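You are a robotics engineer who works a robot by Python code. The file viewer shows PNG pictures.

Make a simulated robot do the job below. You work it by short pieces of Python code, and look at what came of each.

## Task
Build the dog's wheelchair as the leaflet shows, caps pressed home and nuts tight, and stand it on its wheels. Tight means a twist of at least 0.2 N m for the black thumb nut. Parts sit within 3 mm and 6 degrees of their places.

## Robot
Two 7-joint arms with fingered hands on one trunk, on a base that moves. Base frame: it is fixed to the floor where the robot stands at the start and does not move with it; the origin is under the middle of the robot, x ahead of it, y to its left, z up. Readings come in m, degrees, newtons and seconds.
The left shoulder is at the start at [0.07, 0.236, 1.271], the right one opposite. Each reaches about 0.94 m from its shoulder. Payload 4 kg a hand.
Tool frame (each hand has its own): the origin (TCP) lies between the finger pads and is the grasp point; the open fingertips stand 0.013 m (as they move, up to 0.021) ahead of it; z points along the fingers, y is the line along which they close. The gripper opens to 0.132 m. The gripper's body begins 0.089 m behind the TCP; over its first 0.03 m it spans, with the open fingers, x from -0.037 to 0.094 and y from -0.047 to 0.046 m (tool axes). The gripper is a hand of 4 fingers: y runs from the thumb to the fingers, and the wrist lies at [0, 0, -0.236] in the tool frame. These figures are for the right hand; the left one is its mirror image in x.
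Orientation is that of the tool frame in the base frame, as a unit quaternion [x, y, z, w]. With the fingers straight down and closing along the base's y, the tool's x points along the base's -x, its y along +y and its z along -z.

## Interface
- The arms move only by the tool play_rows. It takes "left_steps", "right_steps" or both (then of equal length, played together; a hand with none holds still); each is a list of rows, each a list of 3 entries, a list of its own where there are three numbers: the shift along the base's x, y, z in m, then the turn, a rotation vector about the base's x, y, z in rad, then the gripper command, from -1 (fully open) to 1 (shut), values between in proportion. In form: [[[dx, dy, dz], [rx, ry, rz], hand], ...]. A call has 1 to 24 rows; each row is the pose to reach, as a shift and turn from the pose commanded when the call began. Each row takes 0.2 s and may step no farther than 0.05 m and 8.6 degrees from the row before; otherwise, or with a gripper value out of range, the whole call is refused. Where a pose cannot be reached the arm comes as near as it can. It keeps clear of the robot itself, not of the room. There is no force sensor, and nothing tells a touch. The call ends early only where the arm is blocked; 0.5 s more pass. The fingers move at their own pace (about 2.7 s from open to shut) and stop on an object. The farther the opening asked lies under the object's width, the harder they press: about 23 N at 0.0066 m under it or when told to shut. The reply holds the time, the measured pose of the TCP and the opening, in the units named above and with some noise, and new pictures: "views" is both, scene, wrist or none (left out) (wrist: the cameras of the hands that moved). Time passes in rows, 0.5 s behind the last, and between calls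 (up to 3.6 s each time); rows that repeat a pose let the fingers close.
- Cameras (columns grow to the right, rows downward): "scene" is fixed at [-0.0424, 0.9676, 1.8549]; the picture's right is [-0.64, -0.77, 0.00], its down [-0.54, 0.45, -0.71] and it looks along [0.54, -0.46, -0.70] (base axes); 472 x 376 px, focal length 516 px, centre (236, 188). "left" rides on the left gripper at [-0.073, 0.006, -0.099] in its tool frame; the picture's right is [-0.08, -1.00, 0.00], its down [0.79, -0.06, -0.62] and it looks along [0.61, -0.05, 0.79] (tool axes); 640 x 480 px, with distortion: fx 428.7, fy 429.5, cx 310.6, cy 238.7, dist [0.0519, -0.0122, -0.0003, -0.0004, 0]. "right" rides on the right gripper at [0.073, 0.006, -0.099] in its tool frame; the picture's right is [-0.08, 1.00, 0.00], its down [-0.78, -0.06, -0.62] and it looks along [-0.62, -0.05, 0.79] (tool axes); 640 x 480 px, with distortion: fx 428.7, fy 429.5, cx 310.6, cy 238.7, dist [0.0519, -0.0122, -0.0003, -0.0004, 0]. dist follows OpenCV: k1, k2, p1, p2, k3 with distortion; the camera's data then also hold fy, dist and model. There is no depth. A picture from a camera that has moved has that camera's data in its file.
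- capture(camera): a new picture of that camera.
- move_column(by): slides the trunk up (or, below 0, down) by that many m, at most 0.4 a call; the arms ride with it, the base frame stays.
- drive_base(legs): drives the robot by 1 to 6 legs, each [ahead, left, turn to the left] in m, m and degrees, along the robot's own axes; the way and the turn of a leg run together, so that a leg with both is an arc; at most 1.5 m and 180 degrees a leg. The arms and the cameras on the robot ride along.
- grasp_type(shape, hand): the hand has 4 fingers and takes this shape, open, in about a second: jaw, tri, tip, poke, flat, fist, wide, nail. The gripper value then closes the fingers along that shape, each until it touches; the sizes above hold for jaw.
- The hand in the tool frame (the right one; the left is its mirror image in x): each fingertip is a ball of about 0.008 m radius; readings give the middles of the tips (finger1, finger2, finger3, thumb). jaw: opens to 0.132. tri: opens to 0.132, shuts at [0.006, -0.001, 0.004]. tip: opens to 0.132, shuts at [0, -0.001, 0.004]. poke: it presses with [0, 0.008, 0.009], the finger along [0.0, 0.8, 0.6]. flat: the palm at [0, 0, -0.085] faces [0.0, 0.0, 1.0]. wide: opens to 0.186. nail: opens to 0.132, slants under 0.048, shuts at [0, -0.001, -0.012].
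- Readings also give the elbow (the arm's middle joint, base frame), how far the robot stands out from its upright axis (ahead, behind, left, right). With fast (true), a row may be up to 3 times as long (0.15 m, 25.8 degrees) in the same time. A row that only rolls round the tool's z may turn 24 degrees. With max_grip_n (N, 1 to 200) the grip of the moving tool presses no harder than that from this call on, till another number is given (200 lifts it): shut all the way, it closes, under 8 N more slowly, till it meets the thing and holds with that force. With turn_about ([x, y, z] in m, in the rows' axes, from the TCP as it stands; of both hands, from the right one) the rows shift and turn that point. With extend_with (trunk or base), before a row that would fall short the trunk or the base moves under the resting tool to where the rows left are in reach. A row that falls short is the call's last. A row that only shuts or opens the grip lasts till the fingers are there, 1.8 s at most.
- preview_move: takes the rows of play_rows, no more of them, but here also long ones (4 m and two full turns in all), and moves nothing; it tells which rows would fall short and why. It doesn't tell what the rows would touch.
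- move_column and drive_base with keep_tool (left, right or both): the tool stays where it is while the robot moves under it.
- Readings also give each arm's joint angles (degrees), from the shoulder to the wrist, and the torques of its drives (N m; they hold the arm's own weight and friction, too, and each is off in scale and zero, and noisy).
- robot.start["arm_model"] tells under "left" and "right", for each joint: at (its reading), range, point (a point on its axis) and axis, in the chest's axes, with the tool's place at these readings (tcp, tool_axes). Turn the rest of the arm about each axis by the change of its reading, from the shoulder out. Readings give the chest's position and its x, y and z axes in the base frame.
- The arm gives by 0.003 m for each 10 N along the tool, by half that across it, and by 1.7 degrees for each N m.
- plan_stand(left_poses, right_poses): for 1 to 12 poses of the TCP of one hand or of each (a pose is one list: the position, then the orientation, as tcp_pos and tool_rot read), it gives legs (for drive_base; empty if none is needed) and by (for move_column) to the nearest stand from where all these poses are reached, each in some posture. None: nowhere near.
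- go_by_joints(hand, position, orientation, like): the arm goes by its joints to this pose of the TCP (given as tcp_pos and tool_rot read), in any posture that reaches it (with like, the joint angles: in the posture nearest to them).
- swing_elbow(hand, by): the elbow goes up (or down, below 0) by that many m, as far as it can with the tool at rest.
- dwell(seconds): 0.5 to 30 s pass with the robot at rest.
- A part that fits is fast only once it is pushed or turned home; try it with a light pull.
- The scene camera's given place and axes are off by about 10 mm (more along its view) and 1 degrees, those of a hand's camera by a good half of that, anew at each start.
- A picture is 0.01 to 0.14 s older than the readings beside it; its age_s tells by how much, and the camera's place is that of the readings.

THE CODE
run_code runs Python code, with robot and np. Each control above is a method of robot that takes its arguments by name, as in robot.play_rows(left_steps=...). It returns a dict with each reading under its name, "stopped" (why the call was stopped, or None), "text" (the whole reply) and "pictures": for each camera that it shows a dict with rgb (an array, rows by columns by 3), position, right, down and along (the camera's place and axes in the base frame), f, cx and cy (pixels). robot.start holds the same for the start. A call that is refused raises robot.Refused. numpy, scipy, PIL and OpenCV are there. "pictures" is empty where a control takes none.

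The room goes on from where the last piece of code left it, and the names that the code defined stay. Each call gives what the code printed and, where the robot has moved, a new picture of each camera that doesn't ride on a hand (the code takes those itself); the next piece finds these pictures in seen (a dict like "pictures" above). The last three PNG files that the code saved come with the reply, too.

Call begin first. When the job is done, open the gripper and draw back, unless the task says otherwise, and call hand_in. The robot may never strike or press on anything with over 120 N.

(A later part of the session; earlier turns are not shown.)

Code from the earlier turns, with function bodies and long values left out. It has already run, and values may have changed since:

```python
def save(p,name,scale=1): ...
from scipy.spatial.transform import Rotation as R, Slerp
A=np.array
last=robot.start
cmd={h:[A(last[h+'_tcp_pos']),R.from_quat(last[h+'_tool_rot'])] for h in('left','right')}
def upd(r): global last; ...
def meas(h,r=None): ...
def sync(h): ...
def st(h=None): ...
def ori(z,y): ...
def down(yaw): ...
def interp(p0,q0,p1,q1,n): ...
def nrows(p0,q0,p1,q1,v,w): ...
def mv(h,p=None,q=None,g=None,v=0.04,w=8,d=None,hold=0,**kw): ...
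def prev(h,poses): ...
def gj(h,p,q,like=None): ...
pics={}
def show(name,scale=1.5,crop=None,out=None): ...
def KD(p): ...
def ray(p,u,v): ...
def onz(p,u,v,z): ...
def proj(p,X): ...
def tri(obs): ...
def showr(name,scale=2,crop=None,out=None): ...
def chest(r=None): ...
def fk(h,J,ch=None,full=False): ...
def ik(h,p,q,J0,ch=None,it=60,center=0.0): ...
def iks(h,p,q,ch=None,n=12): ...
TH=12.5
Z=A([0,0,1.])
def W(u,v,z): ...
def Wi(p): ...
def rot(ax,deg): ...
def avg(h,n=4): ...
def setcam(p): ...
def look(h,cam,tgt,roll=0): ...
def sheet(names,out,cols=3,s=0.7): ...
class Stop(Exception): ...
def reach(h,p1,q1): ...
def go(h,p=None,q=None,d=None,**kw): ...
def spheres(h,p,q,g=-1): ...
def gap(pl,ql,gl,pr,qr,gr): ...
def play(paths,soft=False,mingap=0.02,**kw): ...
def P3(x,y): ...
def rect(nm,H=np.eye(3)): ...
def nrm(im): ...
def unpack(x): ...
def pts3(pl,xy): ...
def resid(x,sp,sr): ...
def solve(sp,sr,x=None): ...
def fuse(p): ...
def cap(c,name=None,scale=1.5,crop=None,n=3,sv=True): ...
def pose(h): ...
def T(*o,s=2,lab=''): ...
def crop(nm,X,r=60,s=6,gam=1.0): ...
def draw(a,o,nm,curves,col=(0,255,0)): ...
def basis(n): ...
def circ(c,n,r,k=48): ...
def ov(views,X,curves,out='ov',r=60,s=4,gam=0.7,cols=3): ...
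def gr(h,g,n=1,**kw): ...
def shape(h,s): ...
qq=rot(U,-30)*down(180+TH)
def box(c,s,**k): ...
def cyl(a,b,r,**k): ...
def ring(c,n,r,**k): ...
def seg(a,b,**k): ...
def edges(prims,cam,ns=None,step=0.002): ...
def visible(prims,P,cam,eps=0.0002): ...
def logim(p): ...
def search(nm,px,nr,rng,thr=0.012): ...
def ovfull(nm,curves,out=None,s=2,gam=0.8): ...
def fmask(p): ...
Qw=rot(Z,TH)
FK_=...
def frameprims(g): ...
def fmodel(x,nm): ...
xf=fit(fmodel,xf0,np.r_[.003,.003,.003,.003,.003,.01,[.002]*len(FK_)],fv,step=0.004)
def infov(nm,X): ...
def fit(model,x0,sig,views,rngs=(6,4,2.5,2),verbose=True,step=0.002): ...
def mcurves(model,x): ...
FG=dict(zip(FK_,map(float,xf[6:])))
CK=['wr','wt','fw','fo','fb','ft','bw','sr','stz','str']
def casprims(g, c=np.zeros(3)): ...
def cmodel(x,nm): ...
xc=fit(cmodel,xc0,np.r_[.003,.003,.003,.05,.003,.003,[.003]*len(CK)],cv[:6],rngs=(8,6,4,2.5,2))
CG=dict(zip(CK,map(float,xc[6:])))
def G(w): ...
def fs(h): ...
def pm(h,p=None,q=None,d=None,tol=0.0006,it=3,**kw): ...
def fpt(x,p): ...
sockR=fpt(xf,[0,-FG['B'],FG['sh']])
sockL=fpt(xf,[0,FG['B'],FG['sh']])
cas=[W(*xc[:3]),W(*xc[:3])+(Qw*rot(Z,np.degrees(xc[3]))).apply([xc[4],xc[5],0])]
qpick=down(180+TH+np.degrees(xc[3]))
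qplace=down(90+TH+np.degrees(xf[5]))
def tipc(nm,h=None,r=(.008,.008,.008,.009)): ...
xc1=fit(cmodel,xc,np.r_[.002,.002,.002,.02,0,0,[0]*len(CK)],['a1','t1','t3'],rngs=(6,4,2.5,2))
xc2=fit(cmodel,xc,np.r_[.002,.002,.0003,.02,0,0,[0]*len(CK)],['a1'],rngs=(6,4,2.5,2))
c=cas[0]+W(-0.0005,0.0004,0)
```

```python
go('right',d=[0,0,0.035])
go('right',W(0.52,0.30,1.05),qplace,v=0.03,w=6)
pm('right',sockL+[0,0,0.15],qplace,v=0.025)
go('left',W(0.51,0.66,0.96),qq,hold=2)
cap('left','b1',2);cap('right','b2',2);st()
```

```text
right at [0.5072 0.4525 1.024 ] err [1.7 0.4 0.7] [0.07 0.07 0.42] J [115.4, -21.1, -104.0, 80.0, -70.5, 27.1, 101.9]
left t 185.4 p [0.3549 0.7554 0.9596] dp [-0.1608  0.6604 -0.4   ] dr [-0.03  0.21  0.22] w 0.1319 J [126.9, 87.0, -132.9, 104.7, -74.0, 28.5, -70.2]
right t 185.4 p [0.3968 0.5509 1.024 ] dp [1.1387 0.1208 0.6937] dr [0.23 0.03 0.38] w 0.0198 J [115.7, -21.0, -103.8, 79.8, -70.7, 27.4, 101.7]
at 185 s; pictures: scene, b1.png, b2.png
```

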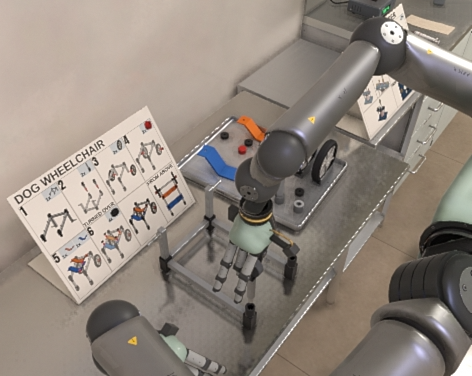

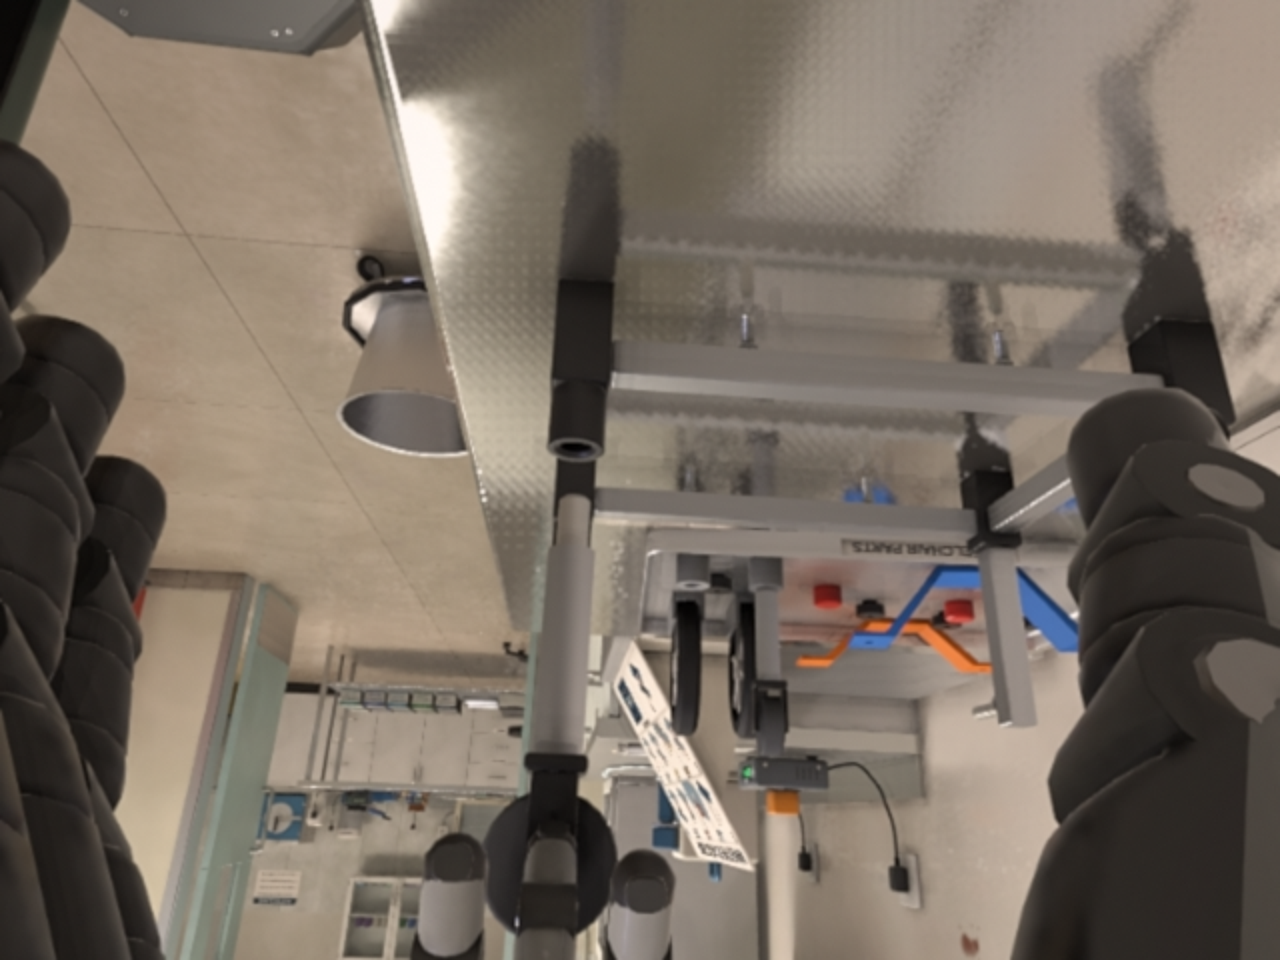

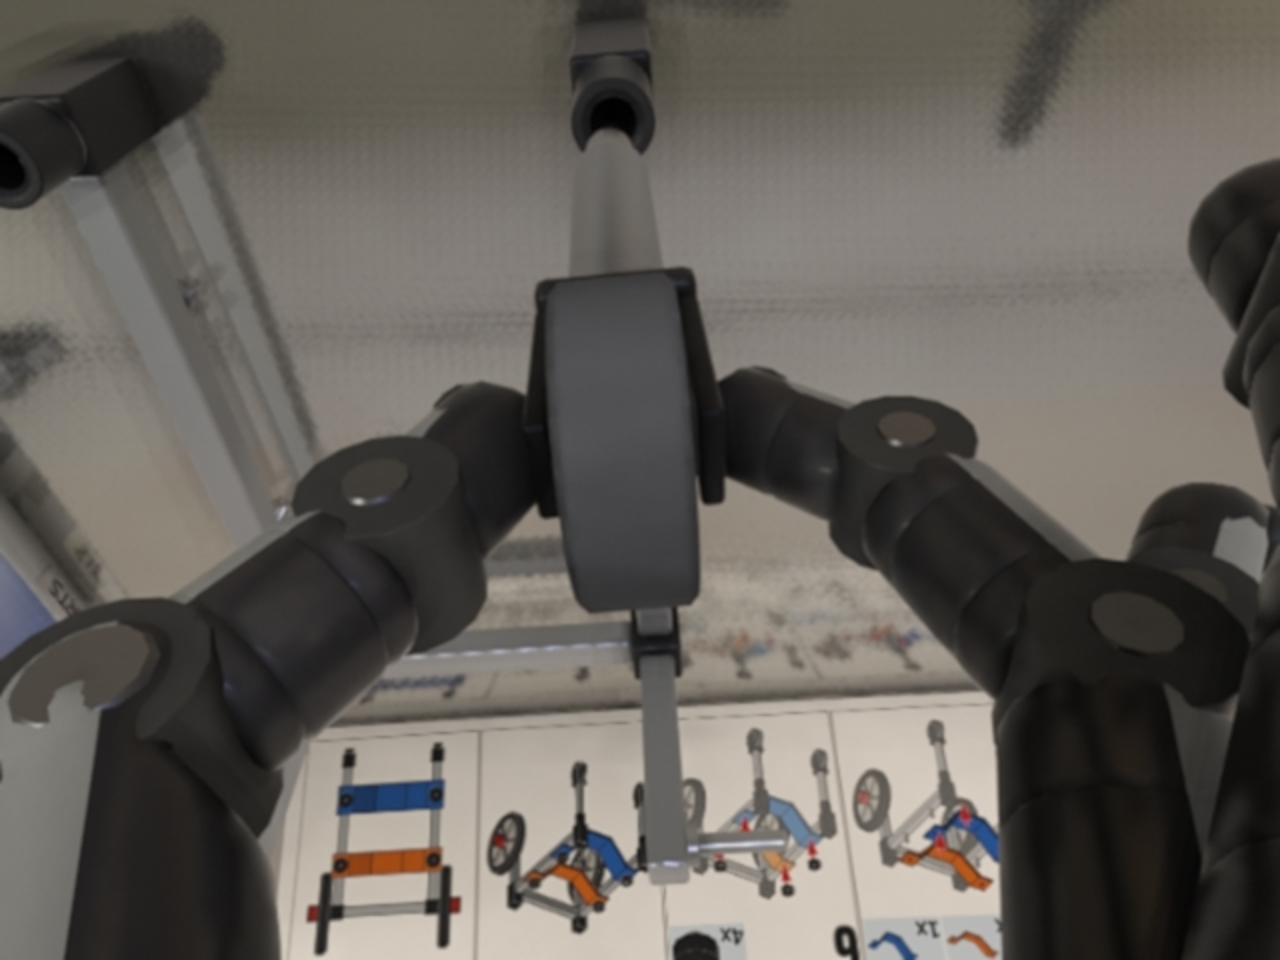

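```python
def register(nm,model,x,sp=0.001,extra=None,rngs=(4,2.5,2)):
    # shift this picture's camera so that the known model fits
    setcam(pics[nm])
    def m(y,n):
        pr,P,Q=model(x,n);return pr,P+y,Q
    y=fit(m,np.zeros(3),[sp]*3,[nm],rngs=rngs,verbose=False)
    pics[nm]['position']=pics[nm]['position']-y;print('reg',nm,(Wi(y)*1000).round(1))
def c1model(x,nm):
    g=CG;pr=casprims(g)+[cyl([0,0,g['stz']],[0,0,x[6]],x[7])]
    return pr,W(*x[:3]),R.from_rotvec(W(*x[3:6]))*Qw*rot(Z,90)
def sockmodel(s):
    def m(x,nm):
        pr,P,Q=fmodel(x,nm);k=0 if s<0 else 10
        return [pr[k],pr[k+3],pr[k+4],pr[k+2]],P,Q
    return m
for n in('b1','b2'):register(n,sockmodel(1),xf)
p=Wi(pics['b2']['pose'][0])
y=fit(c1model,np.r_[p+[0,0,-0.002],0,0,0,-0.129,0.006],[.002]*3+[.02]*3+[.003,.0005],['b1','b2'],rngs=(8,6,4,2.5,2));print(y,np.degrees(y[3:6]))
_,P,Q=c1model(y,None);tip=P+Q.apply([0,0,y[6]]);print('tip-sock',Wi(tip-sockL)*1000)
ov(['b1','b2'],tip,lambda n:mcurves(c1model,y)(n)+mcurves(sockmodel(1),xf)(n),r=55,s=6)
```

```text
reg b1 [-0.2 -0.   0.3]
reg b2 [ 0.7  0.  -0.3]
[('b1', 316, 0.45), ('b2', 251, 0.58)]
[ 0.5063  0.4534  1.0217 -0.0194  0.0007  0.0154 -0.1273  0.0058] [-1.112   0.0373  0.8812]
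tip-sock [ 0.7163 -1.1456 21.0828]
at 185 s; pictures: ov.png
```

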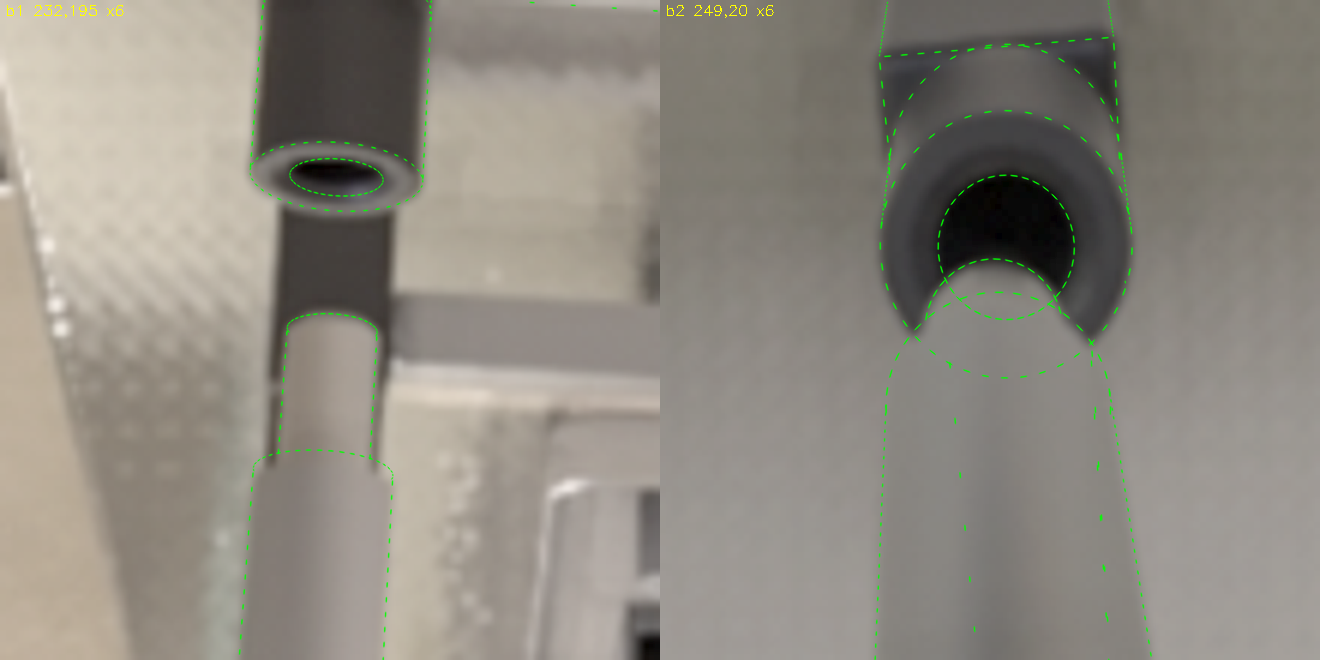

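```python
def corr(h,P,Q,Pg,Qg,**kw):
    dq=Qg*Q.inv();p,q=cmd[h];return mv(h,Pg+dq.apply(p-P),dq*q,**kw)
Qcg=Qw*rot(Z,90+np.degrees(xf[5]));PL=0.1275
def meas_caster(s,y0):
    cap('left','b1',sv=False);cap('right','b2',sv=False)
    for n in('b1','b2'):register(n,sockmodel(s),xf)
    y=fit(c1model,y0,[.002]*3+[.02]*3+[0,0],['b1','b2'],rngs=(8,6,4,2.5,2))
    _,P,Q=c1model(y,None);tip=P+Q.apply([0,0,-PL]);so=sockL if s>0 else sockR
    print('tip-sock',(Wi(tip-so)*1000).round(2),'rot',np.degrees(y[3:6]).round(2))
    ov(['b1','b2'],so,lambda n:mcurves(c1model,y)(n)+mcurves(sockmodel(s),xf)(n),r=55,s=6)
    return y,P,Q
corr('right',P,Q,sockL+[0,0,PL+0.003],Qcg,v=0.006,hold=2)
y,P,Q=meas_caster(1,np.r_[Wi(sockL)+[0,0,PL+0.003],0,0,xf[5],-PL,0.0058])
st('right');print(last['right_joint torques'])
```

```text
reg b1 [-0.5 -0.1  0.1]
reg b2 [ 1.  -0.  -0.2]
[('b1', 314, 0.47), ('b2', 249, 0.55)]
tip-sock [ 0.09 -0.82  2.25] rot [-0.45 -0.09  0.75]
right t 186.5 p [0.3969 0.5503 1.0049] dp [ 1.7187  1.011  -0.5015] dr [-0.42 -0.02  0.35] w 0.0198 J [113.4, -20.3, -104.5, 81.4, -69.4, 24.6, 103.2]
[17.67, 5.54, 8.68, -0.13, -0.11, 0.05, -0.08]
at 187 s; pictures: scene, ov.png
```

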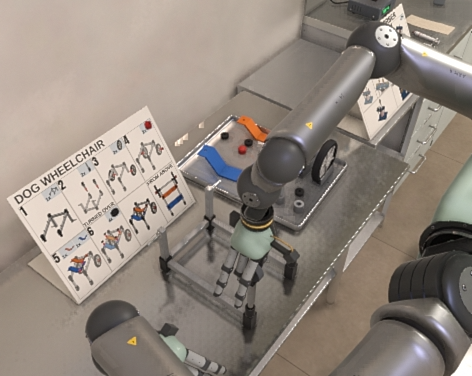

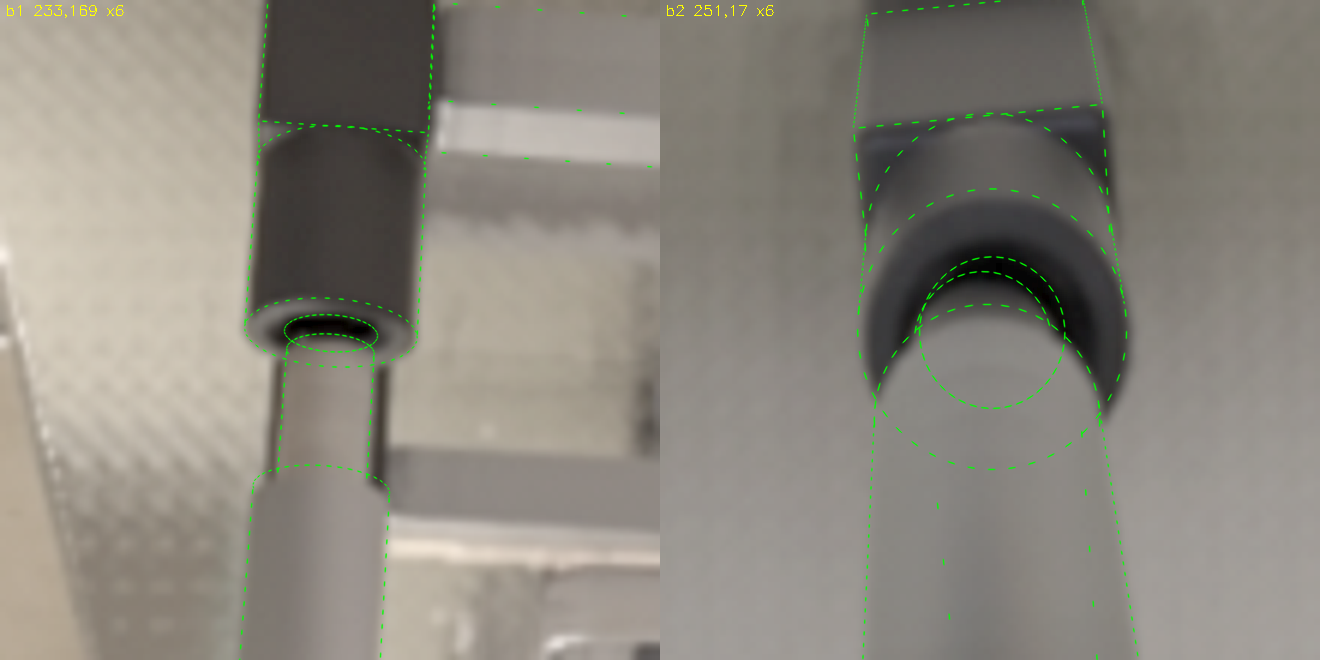

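```python
def tq(h): return A(last[h+'_joint torques'])
def force(h,t0):
    P,Q,pts,axs=fk(h,last[h+'_joint angles'],None,True)
    Jm=np.r_[np.cross(axs,P-pts).T,axs.T];w=A([1,1,1,1,2,3,4.])
    F=np.linalg.lstsq(np.r_[Jm.T*w[:,None],np.c_[np.zeros((3,3)),np.eye(3)*2]],np.r_[(tq(h)-t0)*w,0,0,0],rcond=None)[0]
    return Wi(F[:3])
def push(h,d,n,t0=None,fmax=None,**kw):
    out=[]
    for i in range(n):
        mv(h,d=d,v=0.002,soft=True,**kw)
        if t0 is None:t0=tq(h)
        p=pose(h)[0];F=force(h,t0);e=Wi(p-cmd[h][0])*1000
        print(i,Wi(p),'lag',e.round(1),'F',F.round(1),'w',last[h+'_gripper_width'],'tips z',[round(t[2]*1000,1) for t in last[h+'_fingertips']])
        if fmax and abs(F@Wi(d))/np.linalg.norm(d)>fmax:break
    return t0
corr('right',P,Q,sockL+[0,0,PL+0.001],Qcg,v=0.002)
t0=push('right',[0,0,-0.003],7,fmax=20)
y,P,Q=meas_caster(1,np.r_[Wi(sockL)+[0,0,PL-0.018],0,0,xf[5],-PL,0.0058])
```

```text
0 [0.5066 0.45   1.0007] lag [ 1.7 -0.5 -0.4] F [0. 0. 0.] w 0.0198 tips z [3.6, 5.6, 1.5, 3.0]
1 [0.5069 0.45   0.9989] lag [ 2.1 -0.5  0.8] F [-1.3  0.  -0.2] w 0.0198 tips z [3.6, 5.6, 1.5, 3.0]
2 [0.5046 0.4502 0.9959] lag [-0.3 -0.3  0.7] F [-0.8 -0.4 -0.9] w 0.0198 tips z [3.6, 5.6, 1.5, 3.0]
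3 [0.5058 0.4511 0.9922] lag [1.  0.5 0.1] F [-0.9  0.5  0.8] w 0.0198 tips z [3.6, 5.6, 1.5, 3.0]
4 [0.5068 0.4504 0.9898] lag [ 2.  -0.2  0.6] F [-0.5 -0.5  0.1] w 0.0198 tips z [3.6, 5.6, 1.5, 3.0]
5 [0.5053 0.4502 0.9862] lag [ 0.4 -0.4  0.1] F [-0.3 -0.2 -0.3] w 0.0198 tips z [3.6, 5.6, 1.5, 3.0]
6 [0.506  0.4497 0.9832] lag [ 1.1 -0.9  0.1] F [-1.6  0.   0.6] w 0.0198 tips z [3.6, 5.6, 1.5, 3.0]
reg b1 [-0.5 -0.   0.1]
reg b2 [-0.1 -0.5 -0.3]
[('b1', 295, 0.43), ('b2', 255, 0.64)]
tip-sock [  0.13  -0.35 -18.75] rot [ 0.23 -0.06  0.03]
at 192 s; pictures: scene, ov.png
```

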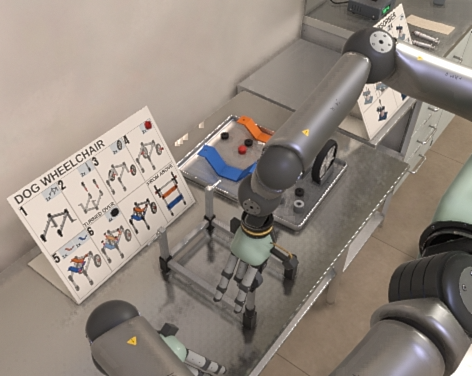

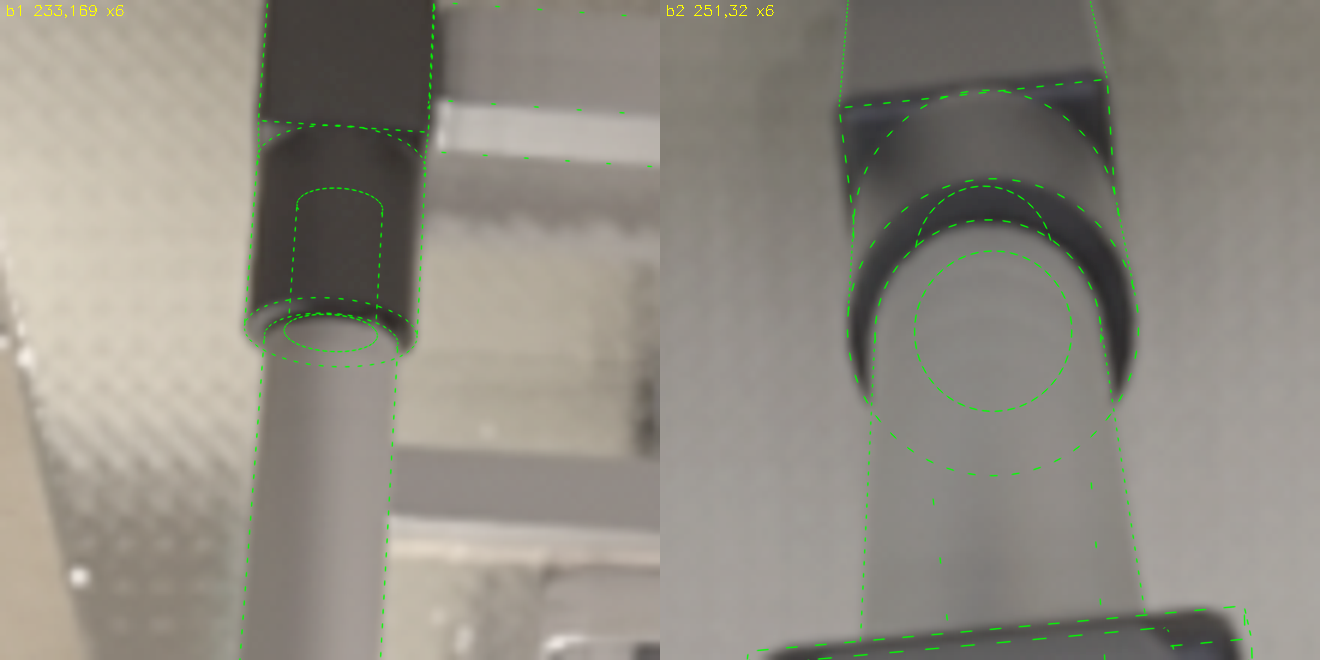

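```python
t0=push('right',[0,0,-0.0015],6,t0=t0,fmax=14)
y,P,Q=meas_caster(1,np.r_[Wi(sockL)+[0,0,PL-0.019],0,0,xf[5],-PL,0.0058])
```

```text
0 [0.5061 0.4494 0.9827] lag [ 1.3 -1.1  1.1] F [-0.5 -0.  -0.8] w 0.0198 tips z [3.6, 5.6, 1.5, 3.0]
1 [0.5063 0.4495 0.9825] lag [ 1.5 -1.   2.3] F [-1.1  0.2 -3.8] w 0.0198 tips z [3.6, 5.6, 1.5, 3.0]
2 [0.5064 0.45   0.9822] lag [ 1.5 -0.5  3.6] F [-0.  -1.4 -7.8] w 0.0199 tips z [3.6, 5.2, 1.5, 3.0]
3 [0.5065 0.4519 0.9818] lag [1.7 1.3 4.6] F [ -1.4   0.2 -10.1] w 0.02 tips z [3.6, 5.8, 1.5, 3.0]
4 [0.5065 0.452  0.9816] lag [1.6 1.4 5.9] F [ -0.7   1.  -13.3] w 0.0201 tips z [3.6, 5.8, 1.5, 3.0]
5 [0.5065 0.452  0.9814] lag [1.7 1.5 7.2] F [ -0.4   1.5 -16.1] w 0.0205 tips z [3.6, 5.8, 1.5, 3.0]
reg b1 [-0.6 -0.2  0.1]
reg b2 [ 0.6  0.8 -0.3]
[('b1', 292, 0.39), ('b2', 262, 0.71)]
tip-sock [ -0.09   0.09 -20.07] rot [-0.03  0.05 -0.24]
at 195 s; pictures: scene, ov.png
```

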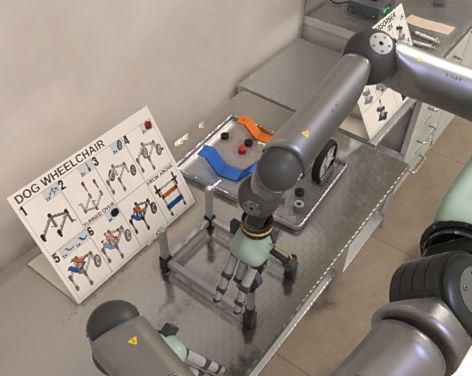

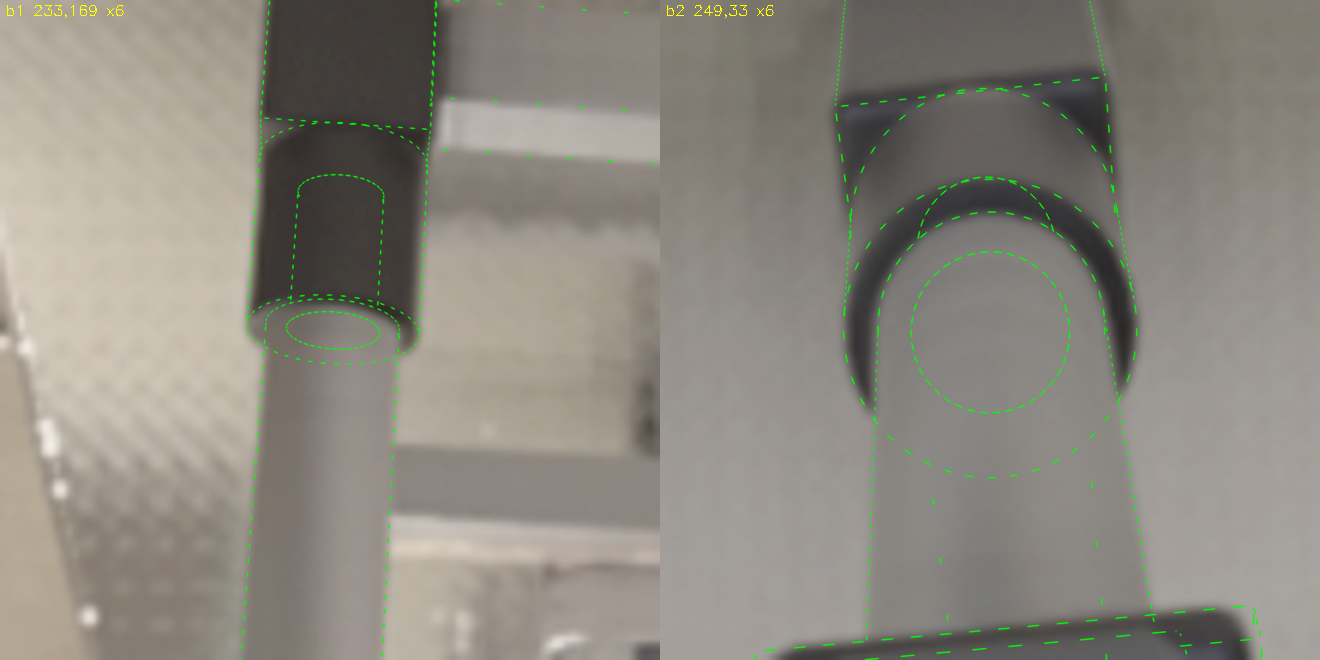

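```python
cap('left','p0',sv=False)
t1=push('right',[0,0,0.003],4,t0=t0)
cap('left','p1',sv=False)
ov(['p0','p1'],sockL-[0,0,0.03],mcurves(sockmodel(1),xf),r=90,s=4)
```

```text
0 [0.5065 0.4521 0.9817] lag [1.7 1.6 4.5] F [-2.3  0.1 -8.1] w 0.0206 tips z [3.6, 5.8, 1.5, 3.2]
1 [0.5065 0.4521 0.9819] lag [1.7 1.6 1.8] F [-2.2 -0.5 -2.6] w 0.0206 tips z [3.6, 5.8, 1.5, 3.2]
2 [0.5061 0.4506 0.9827] lag [ 1.3  0.1 -0.5] F [-0.  -0.5  2.7] w 0.0204 tips z [3.6, 5.8, 1.5, 3.2]
3 [0.506  0.4503 0.9848] lag [ 1.2 -0.2 -1.4] F [-1.6 -0.4  3.3] w 0.0206 tips z [3.6, 5.8, 1.5, 3.2]
at 198 s; pictures: scene, ov.png
```

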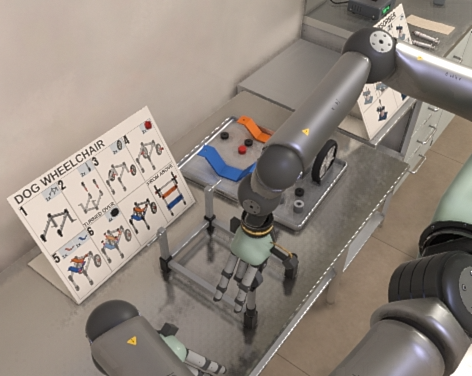

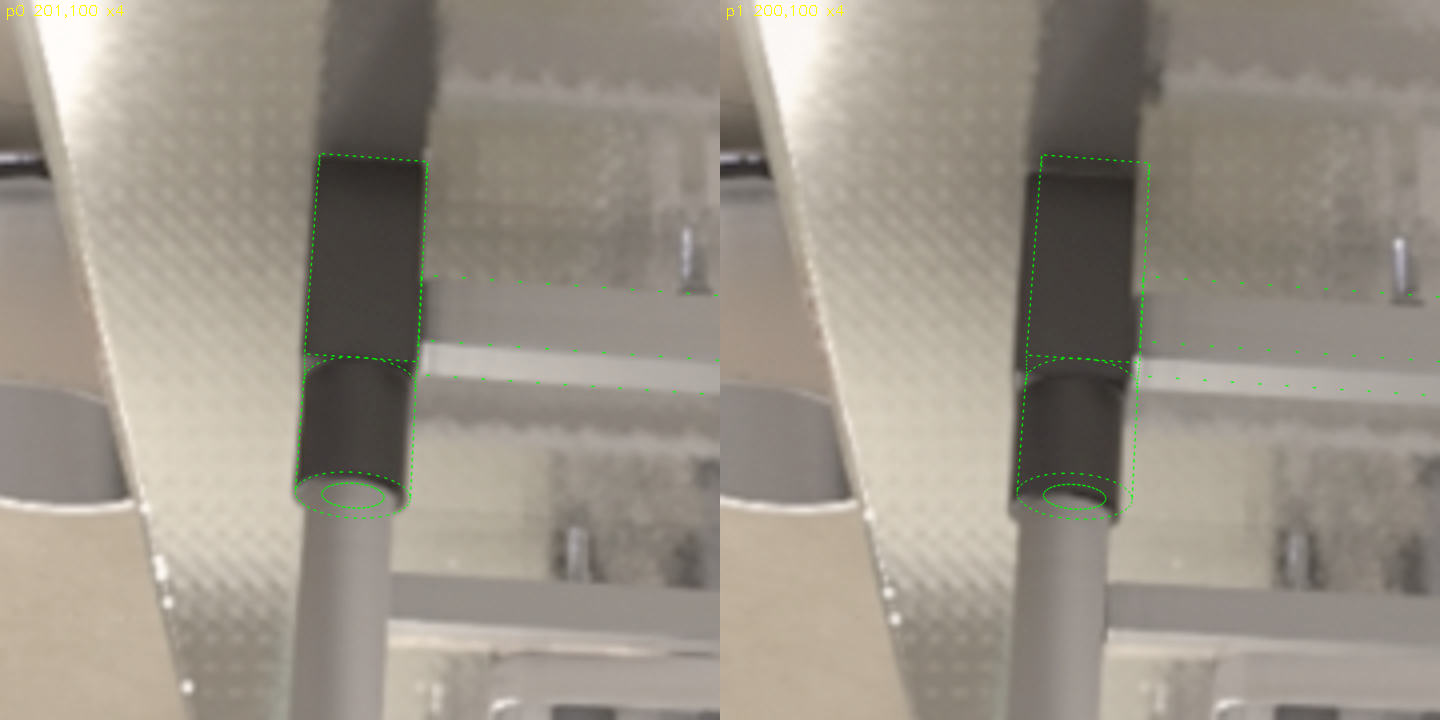

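```python
mv('right',d=[0,0,-0.0055],v=0.002)
gr('right',G(0.042))
mv('right',d=[0,0,0.07],v=0.015)
fs('right')
go('right',W(0.56,0.25,1.06),down(130+TH))
gr('right',G(0.038))
pm('right',cas[1]+[0,0,0.06],qpick)
cap('right','a1',sv=False)
def c2model(x,nm):
    g=CG;pr=casprims(g)+[cyl([0,0,g['stz']],[0,0,-.131],g['str'])]
    return pr,W(*x[:3]),Qw*rot(Z,np.degrees(x[3]))
z2=fit(c2model,np.r_[Wi(cas[1]),xc[3]],[.002,.002,.0003,.02],['a1']);print(z2,Wi(cas[1]))
ovfull('a1',mcurves(c2model,z2)('a1')+tipc('a1'))
```

```text
right at [0.6688 0.089  0.9977] err [-0.6 -1.7  0.6] [-0.07 -0.32  0.16] J [118.2, 23.9, -126.5, 94.8, -63.6, 23.1, -26.4]
[('a1', 296, 0.62)]
[0.6697 0.0902 0.9372 0.0652] [0.6694 0.0906 0.9372]
at 209 s; pictures: scene, o_a1.png
```

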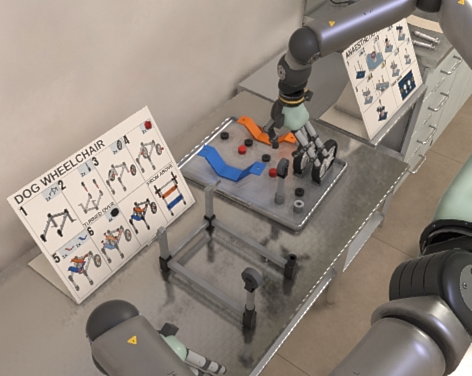

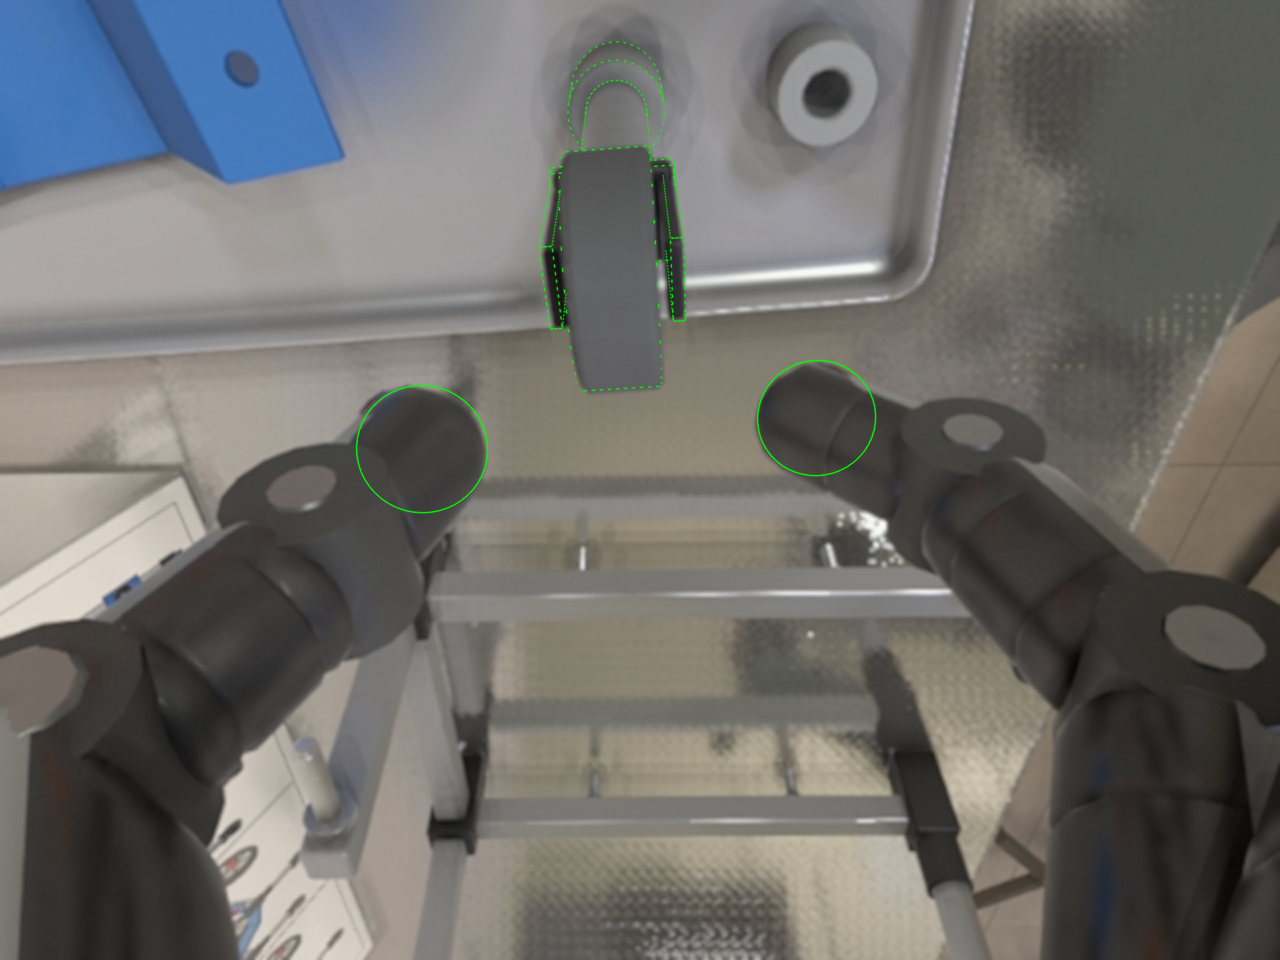

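```python
def pm(h,p=None,q=None,d=None,tol=0.0008,it=2,k=0.7,**kw):
    p0,q0=cmd[h];p1=(A(p,float) if p is not None else p0)+(A(d,float) if d is not None else 0);q1=q if q is not None else q0
    go(h,p1,q1,hold=1,**kw)
    for i in range(it):
        a,b=pose(h);e=a-p1;er=(b*q1.inv()).as_rotvec()
        if np.linalg.norm(e)<tol and np.degrees(np.linalg.norm(er))<0.25:break
        cmd[h]=[p1+k*e,R.from_rotvec(k*er)*q1];k*=0.7
        mv(h,p1,q1,hold=1,**{a:b for a,b in kw.items() if a in('mingap',)})
    a,b=pose(h);print(h,'at',Wi(a),'err',(Wi(a-p1)*1000).round(1),np.degrees((b*q1.inv()).as_rotvec()).round(2),'J',last[h+'_joint angles'])
pm('right',W(*z2[:3])+[0,0,0.0015],qpick,v=0.015)
gr('right',G(0.027));print(gr('right',1.0),A(last['right_fingertips'])[[1,3]])
mv('right',d=[0,0,0.03],v=0.005);mv('right',d=[0,0,0.07],v=0.015)
go('right',W(0.55,0.22,1.05),qplace,v=0.03,w=6)
pm('right',sockR+[0,0,0.14],qplace,v=0.025,it=1)
go('left',W(0.58,0.58,0.97),rot(Z,-15)*qq,hold=2)
cap('left','b1',2);cap('right','b2',2)
xf=fit(fmodel,xf,np.r_[.002,.002,0,0,0,.01,[0]*len(FK_)],['b1','b2','a1'],step=0.004);print(xf[:6])
sockR=fpt(xf,[0,-FG['B'],FG['sh']]);sockL=fpt(xf,[0,FG['B'],FG['sh']])
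y,P,Q=meas_caster(-1,np.r_[Wi(pics['b2']['pose'][0])+[0,0,-0.002],0,0,xf[5],-PL,0.0058])
```

```text
right at [0.6706 0.0896 0.9393] err [ 0.9 -0.6  0.6] [ 0.04  0.   -0.1 ] J [110.9, 23.7, -126.4, 92.7, -61.3, 17.7, -26.9]
0.0206 [[-0.0001  0.0176  0.0052]
 [-0.0002 -0.019   0.0027]]
right at [0.5067 0.2826 1.014 ] err [-0.1  0.5  0.8] [ 0.01  0.11 -0.39] J [116.0, 6.2, -106.0, 112.0, -68.1, 19.1, 105.6]
[('b1', 562, 0.5), ('b2', 616, 0.57), ('a1', 763, 0.57)]
[0.5061 0.3668 0.8017 0.0003 0.     0.0105]
reg b1 [ 0.1 -0.2  0.2]
reg b2 [ 0.6  0.5 -0.4]
[('b1', 340, 0.56), ('b2', 251, 0.57)]
tip-sock [-0.77 -0.81 11.9 ] rot [-0.98  0.45  0.38]
at 225 s; pictures: scene, b1.png, b2.png, ov.png
```

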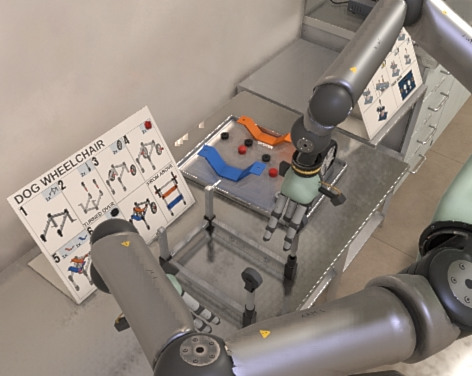

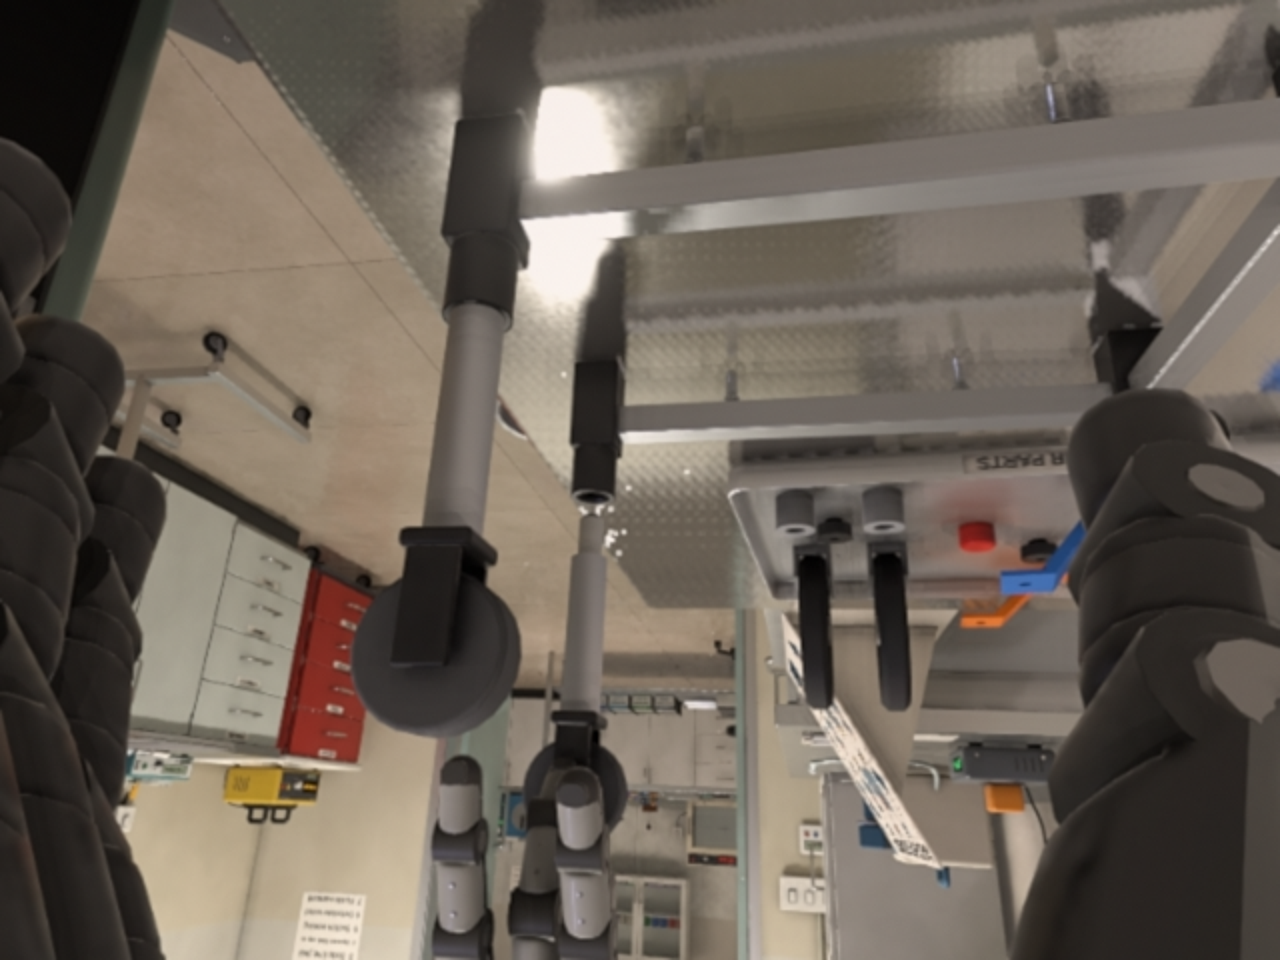

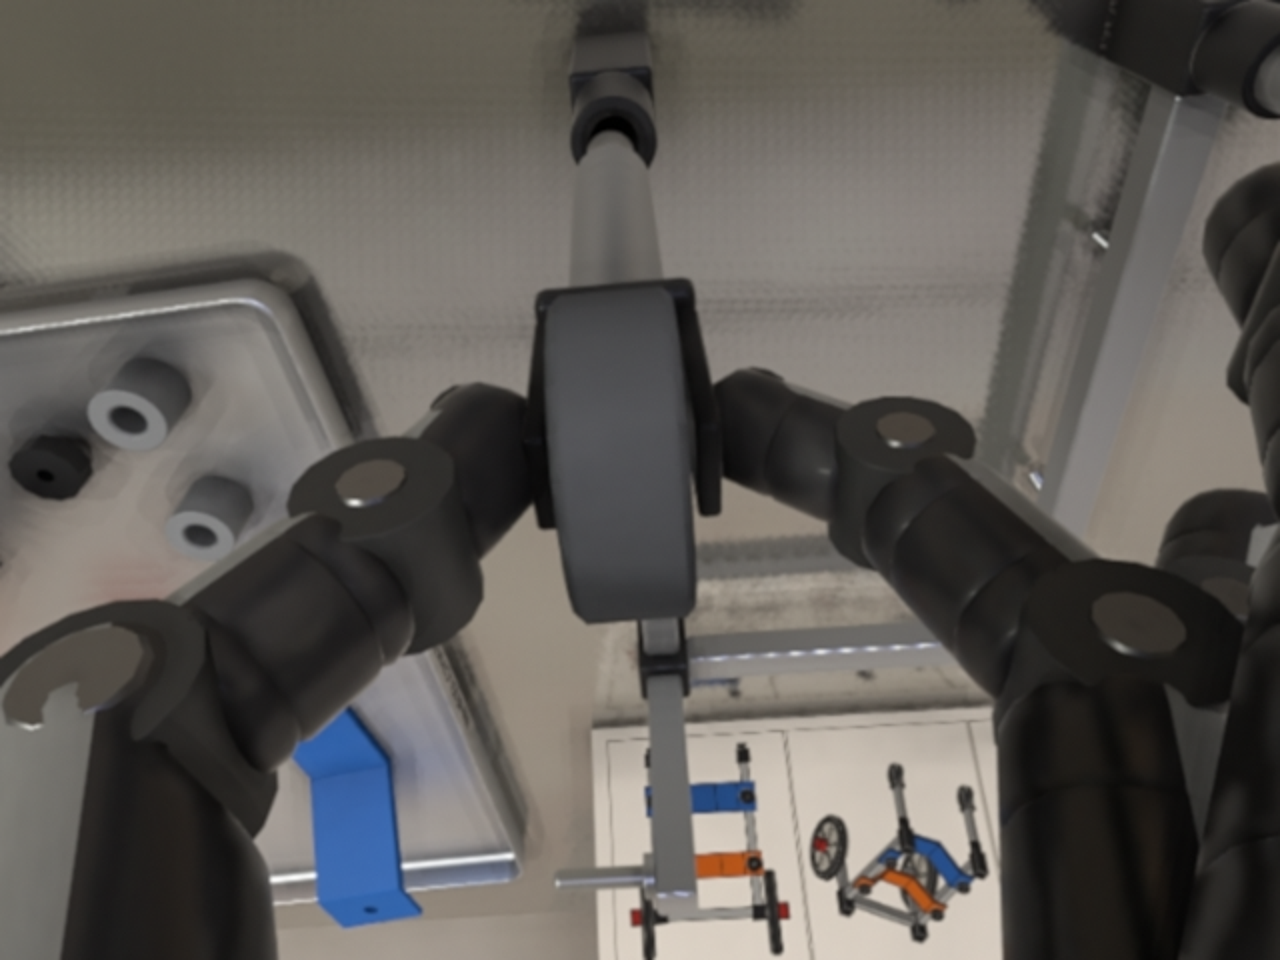

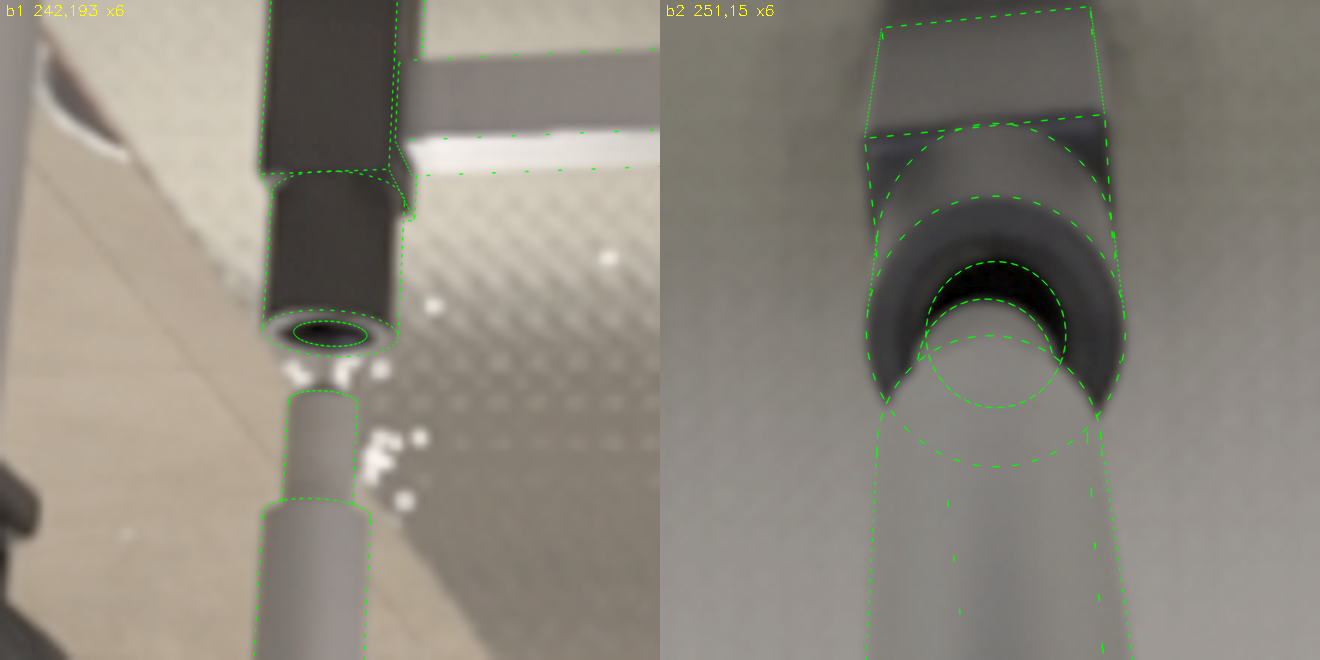

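```python
Qcg=Qw*rot(Z,90+np.degrees(xf[5]))
corr('right',P,Q,sockR+[0,0,PL+0.003],Qcg,v=0.005,hold=2)
y,P,Q=meas_caster(-1,np.r_[Wi(sockR)+[0,0,PL+0.003],0,0,xf[5],-PL,0.0058])
corr('right',P,Q,sockR+[0,0,PL+0.001],Qcg,v=0.002)
t0=push('right',[0,0,-0.004],5,fmax=10)
t0=push('right',[0,0,-0.0015],7,t0=t0,fmax=14)
y,P,Q=meas_caster(-1,np.r_[Wi(sockR)+[0,0,PL-0.02],0,0,xf[5],-PL,0.0058])
```

```text
reg b1 [-0.2 -0.1  0.3]
reg b2 [ 0.3  0.8 -0.3]
[('b1', 343, 0.53), ('b2', 256, 0.61)]
tip-sock [ 0.96 -0.39  2.89] rot [-0.18 -0.17  0.34]
0 [0.5062 0.2816 0.9989] lag [0.2 0.9 0.4] F [0. 0. 0.] w 0.0206 tips z [3.6, 5.2, -0.1, 2.7]
1 [0.5052 0.2807 0.9962] lag [-0.8 -0.   1.8] F [ 0.5  1.5 -1. ] w 0.0206 tips z [3.6, 5.2, -0.1, 2.7]
2 [0.5056 0.2819 0.9914] lag [-0.4  1.2  0.9] F [-0.5  0.5 -1.8] w 0.0206 tips z [3.6, 5.2, -0.1, 2.7]
3 [0.5051 0.2808 0.9883] lag [-0.9  0.1  1.9] F [-0.5  0.9 -1.1] w 0.0206 tips z [3.6, 5.2, -0.1, 2.7]
4 [0.5053 0.2808 0.9834] lag [-0.7  0.1  1. ] F [-0.1  0.6 -1.9] w 0.0206 tips z [3.6, 5.2, -0.1, 2.7]
0 [0.5057 0.282  0.9823] lag [-0.3  1.3  1.3] F [-0.8  1.1 -1.4] w 0.0207 tips z [3.6, 5.2, -0.1, 2.7]
1 [0.5061 0.2824 0.9821] lag [0.1 1.7 2.6] F [-0.1  2.3 -8.3] w 0.021 tips z [3.6, 5.2, -0.1, 2.7]
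2 [0.5064 0.2819 0.9819] lag [0.4 1.2 4. ] F [-1.9  0.7 -4.9] w 0.021 tips z [3.6, 5.2, -0.1, 2.7]
3 [0.5064 0.2819 0.9816] lag [0.4 1.2 5.1] F [ -0.7   1.5 -11.5] w 0.0214 tips z [3.6, 5.2, -0.1, 2.7]
4 [0.506  0.2816 0.9811] lag [0.  0.9 6.1] F [ -0.8   1.3 -12.8] w 0.0215 tips z [3.6, 5.2, -0.1, 2.7]
5 [0.5061 0.2815 0.9807] lag [0.  0.8 7.3] F [ -0.1   2.8 -18.8] w 0.0215 tips z [3.6, 5.2, -0.1, 3.9]
reg b1 [-0.2 -0.2  0.4]
reg b2 [ 0.4  0.5 -0.2]
[('b1', 292, 0.52), ('b2', 253, 0.65)]
tip-sock [ -0.32   0.18 -19.44] rot [ 0.04 -0.    0.15]
at 232 s; pictures: scene, ov.png
```

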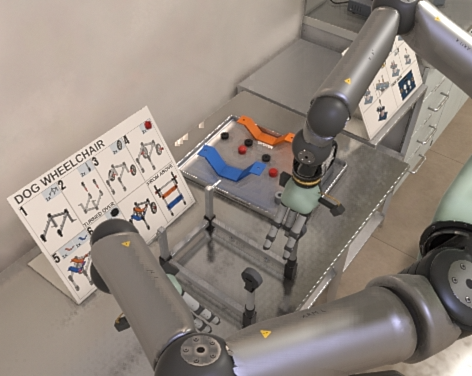

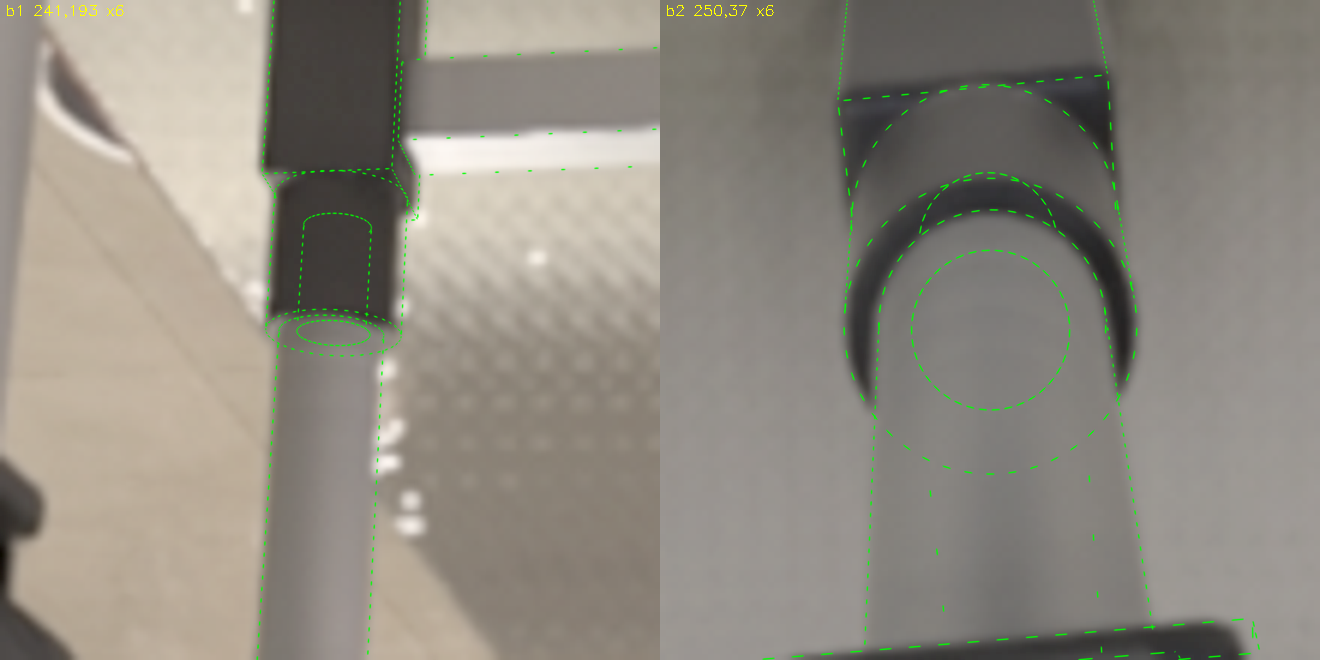

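```python
cap('left','p0',sv=False)
t1=push('right',[0,0,0.003],4,t0=t0)
cap('left','p1',sv=False)
ov(['p0','p1'],sockR-[0,0,0.03],mcurves(sockmodel(-1),xf),r=60,s=6)
mv('right',d=[0,0,-0.005],v=0.002)
gr('right',G(0.045))
mv('right',d=[0,0,0.07],v=0.015)
```

```text
0 [0.5061 0.2817 0.9811] lag [0.  1.  4.6] F [ -2.4   2.7 -10.5] w 0.0215 tips z [3.6, 5.2, -0.1, 3.3]
1 [0.5058 0.2813 0.9819] lag [-0.2  0.6  2.4] F [-2.2  2.5 -6.5] w 0.0215 tips z [3.6, 5.2, -0.1, 3.3]
2 [0.5048 0.2831 0.9813] lag [-1.2  2.4 -1.2] F [-1.2  0.7  0.3] w 0.0216 tips z [3.6, 5.2, -0.1, 3.3]
3 [0.5057 0.283  0.9849] lag [-0.4  2.3 -0.5] F [-0.6  0.4  1.9] w 0.0215 tips z [3.6, 5.2, -0.1, 3.3]
at 239 s; pictures: scene, ov.png
```

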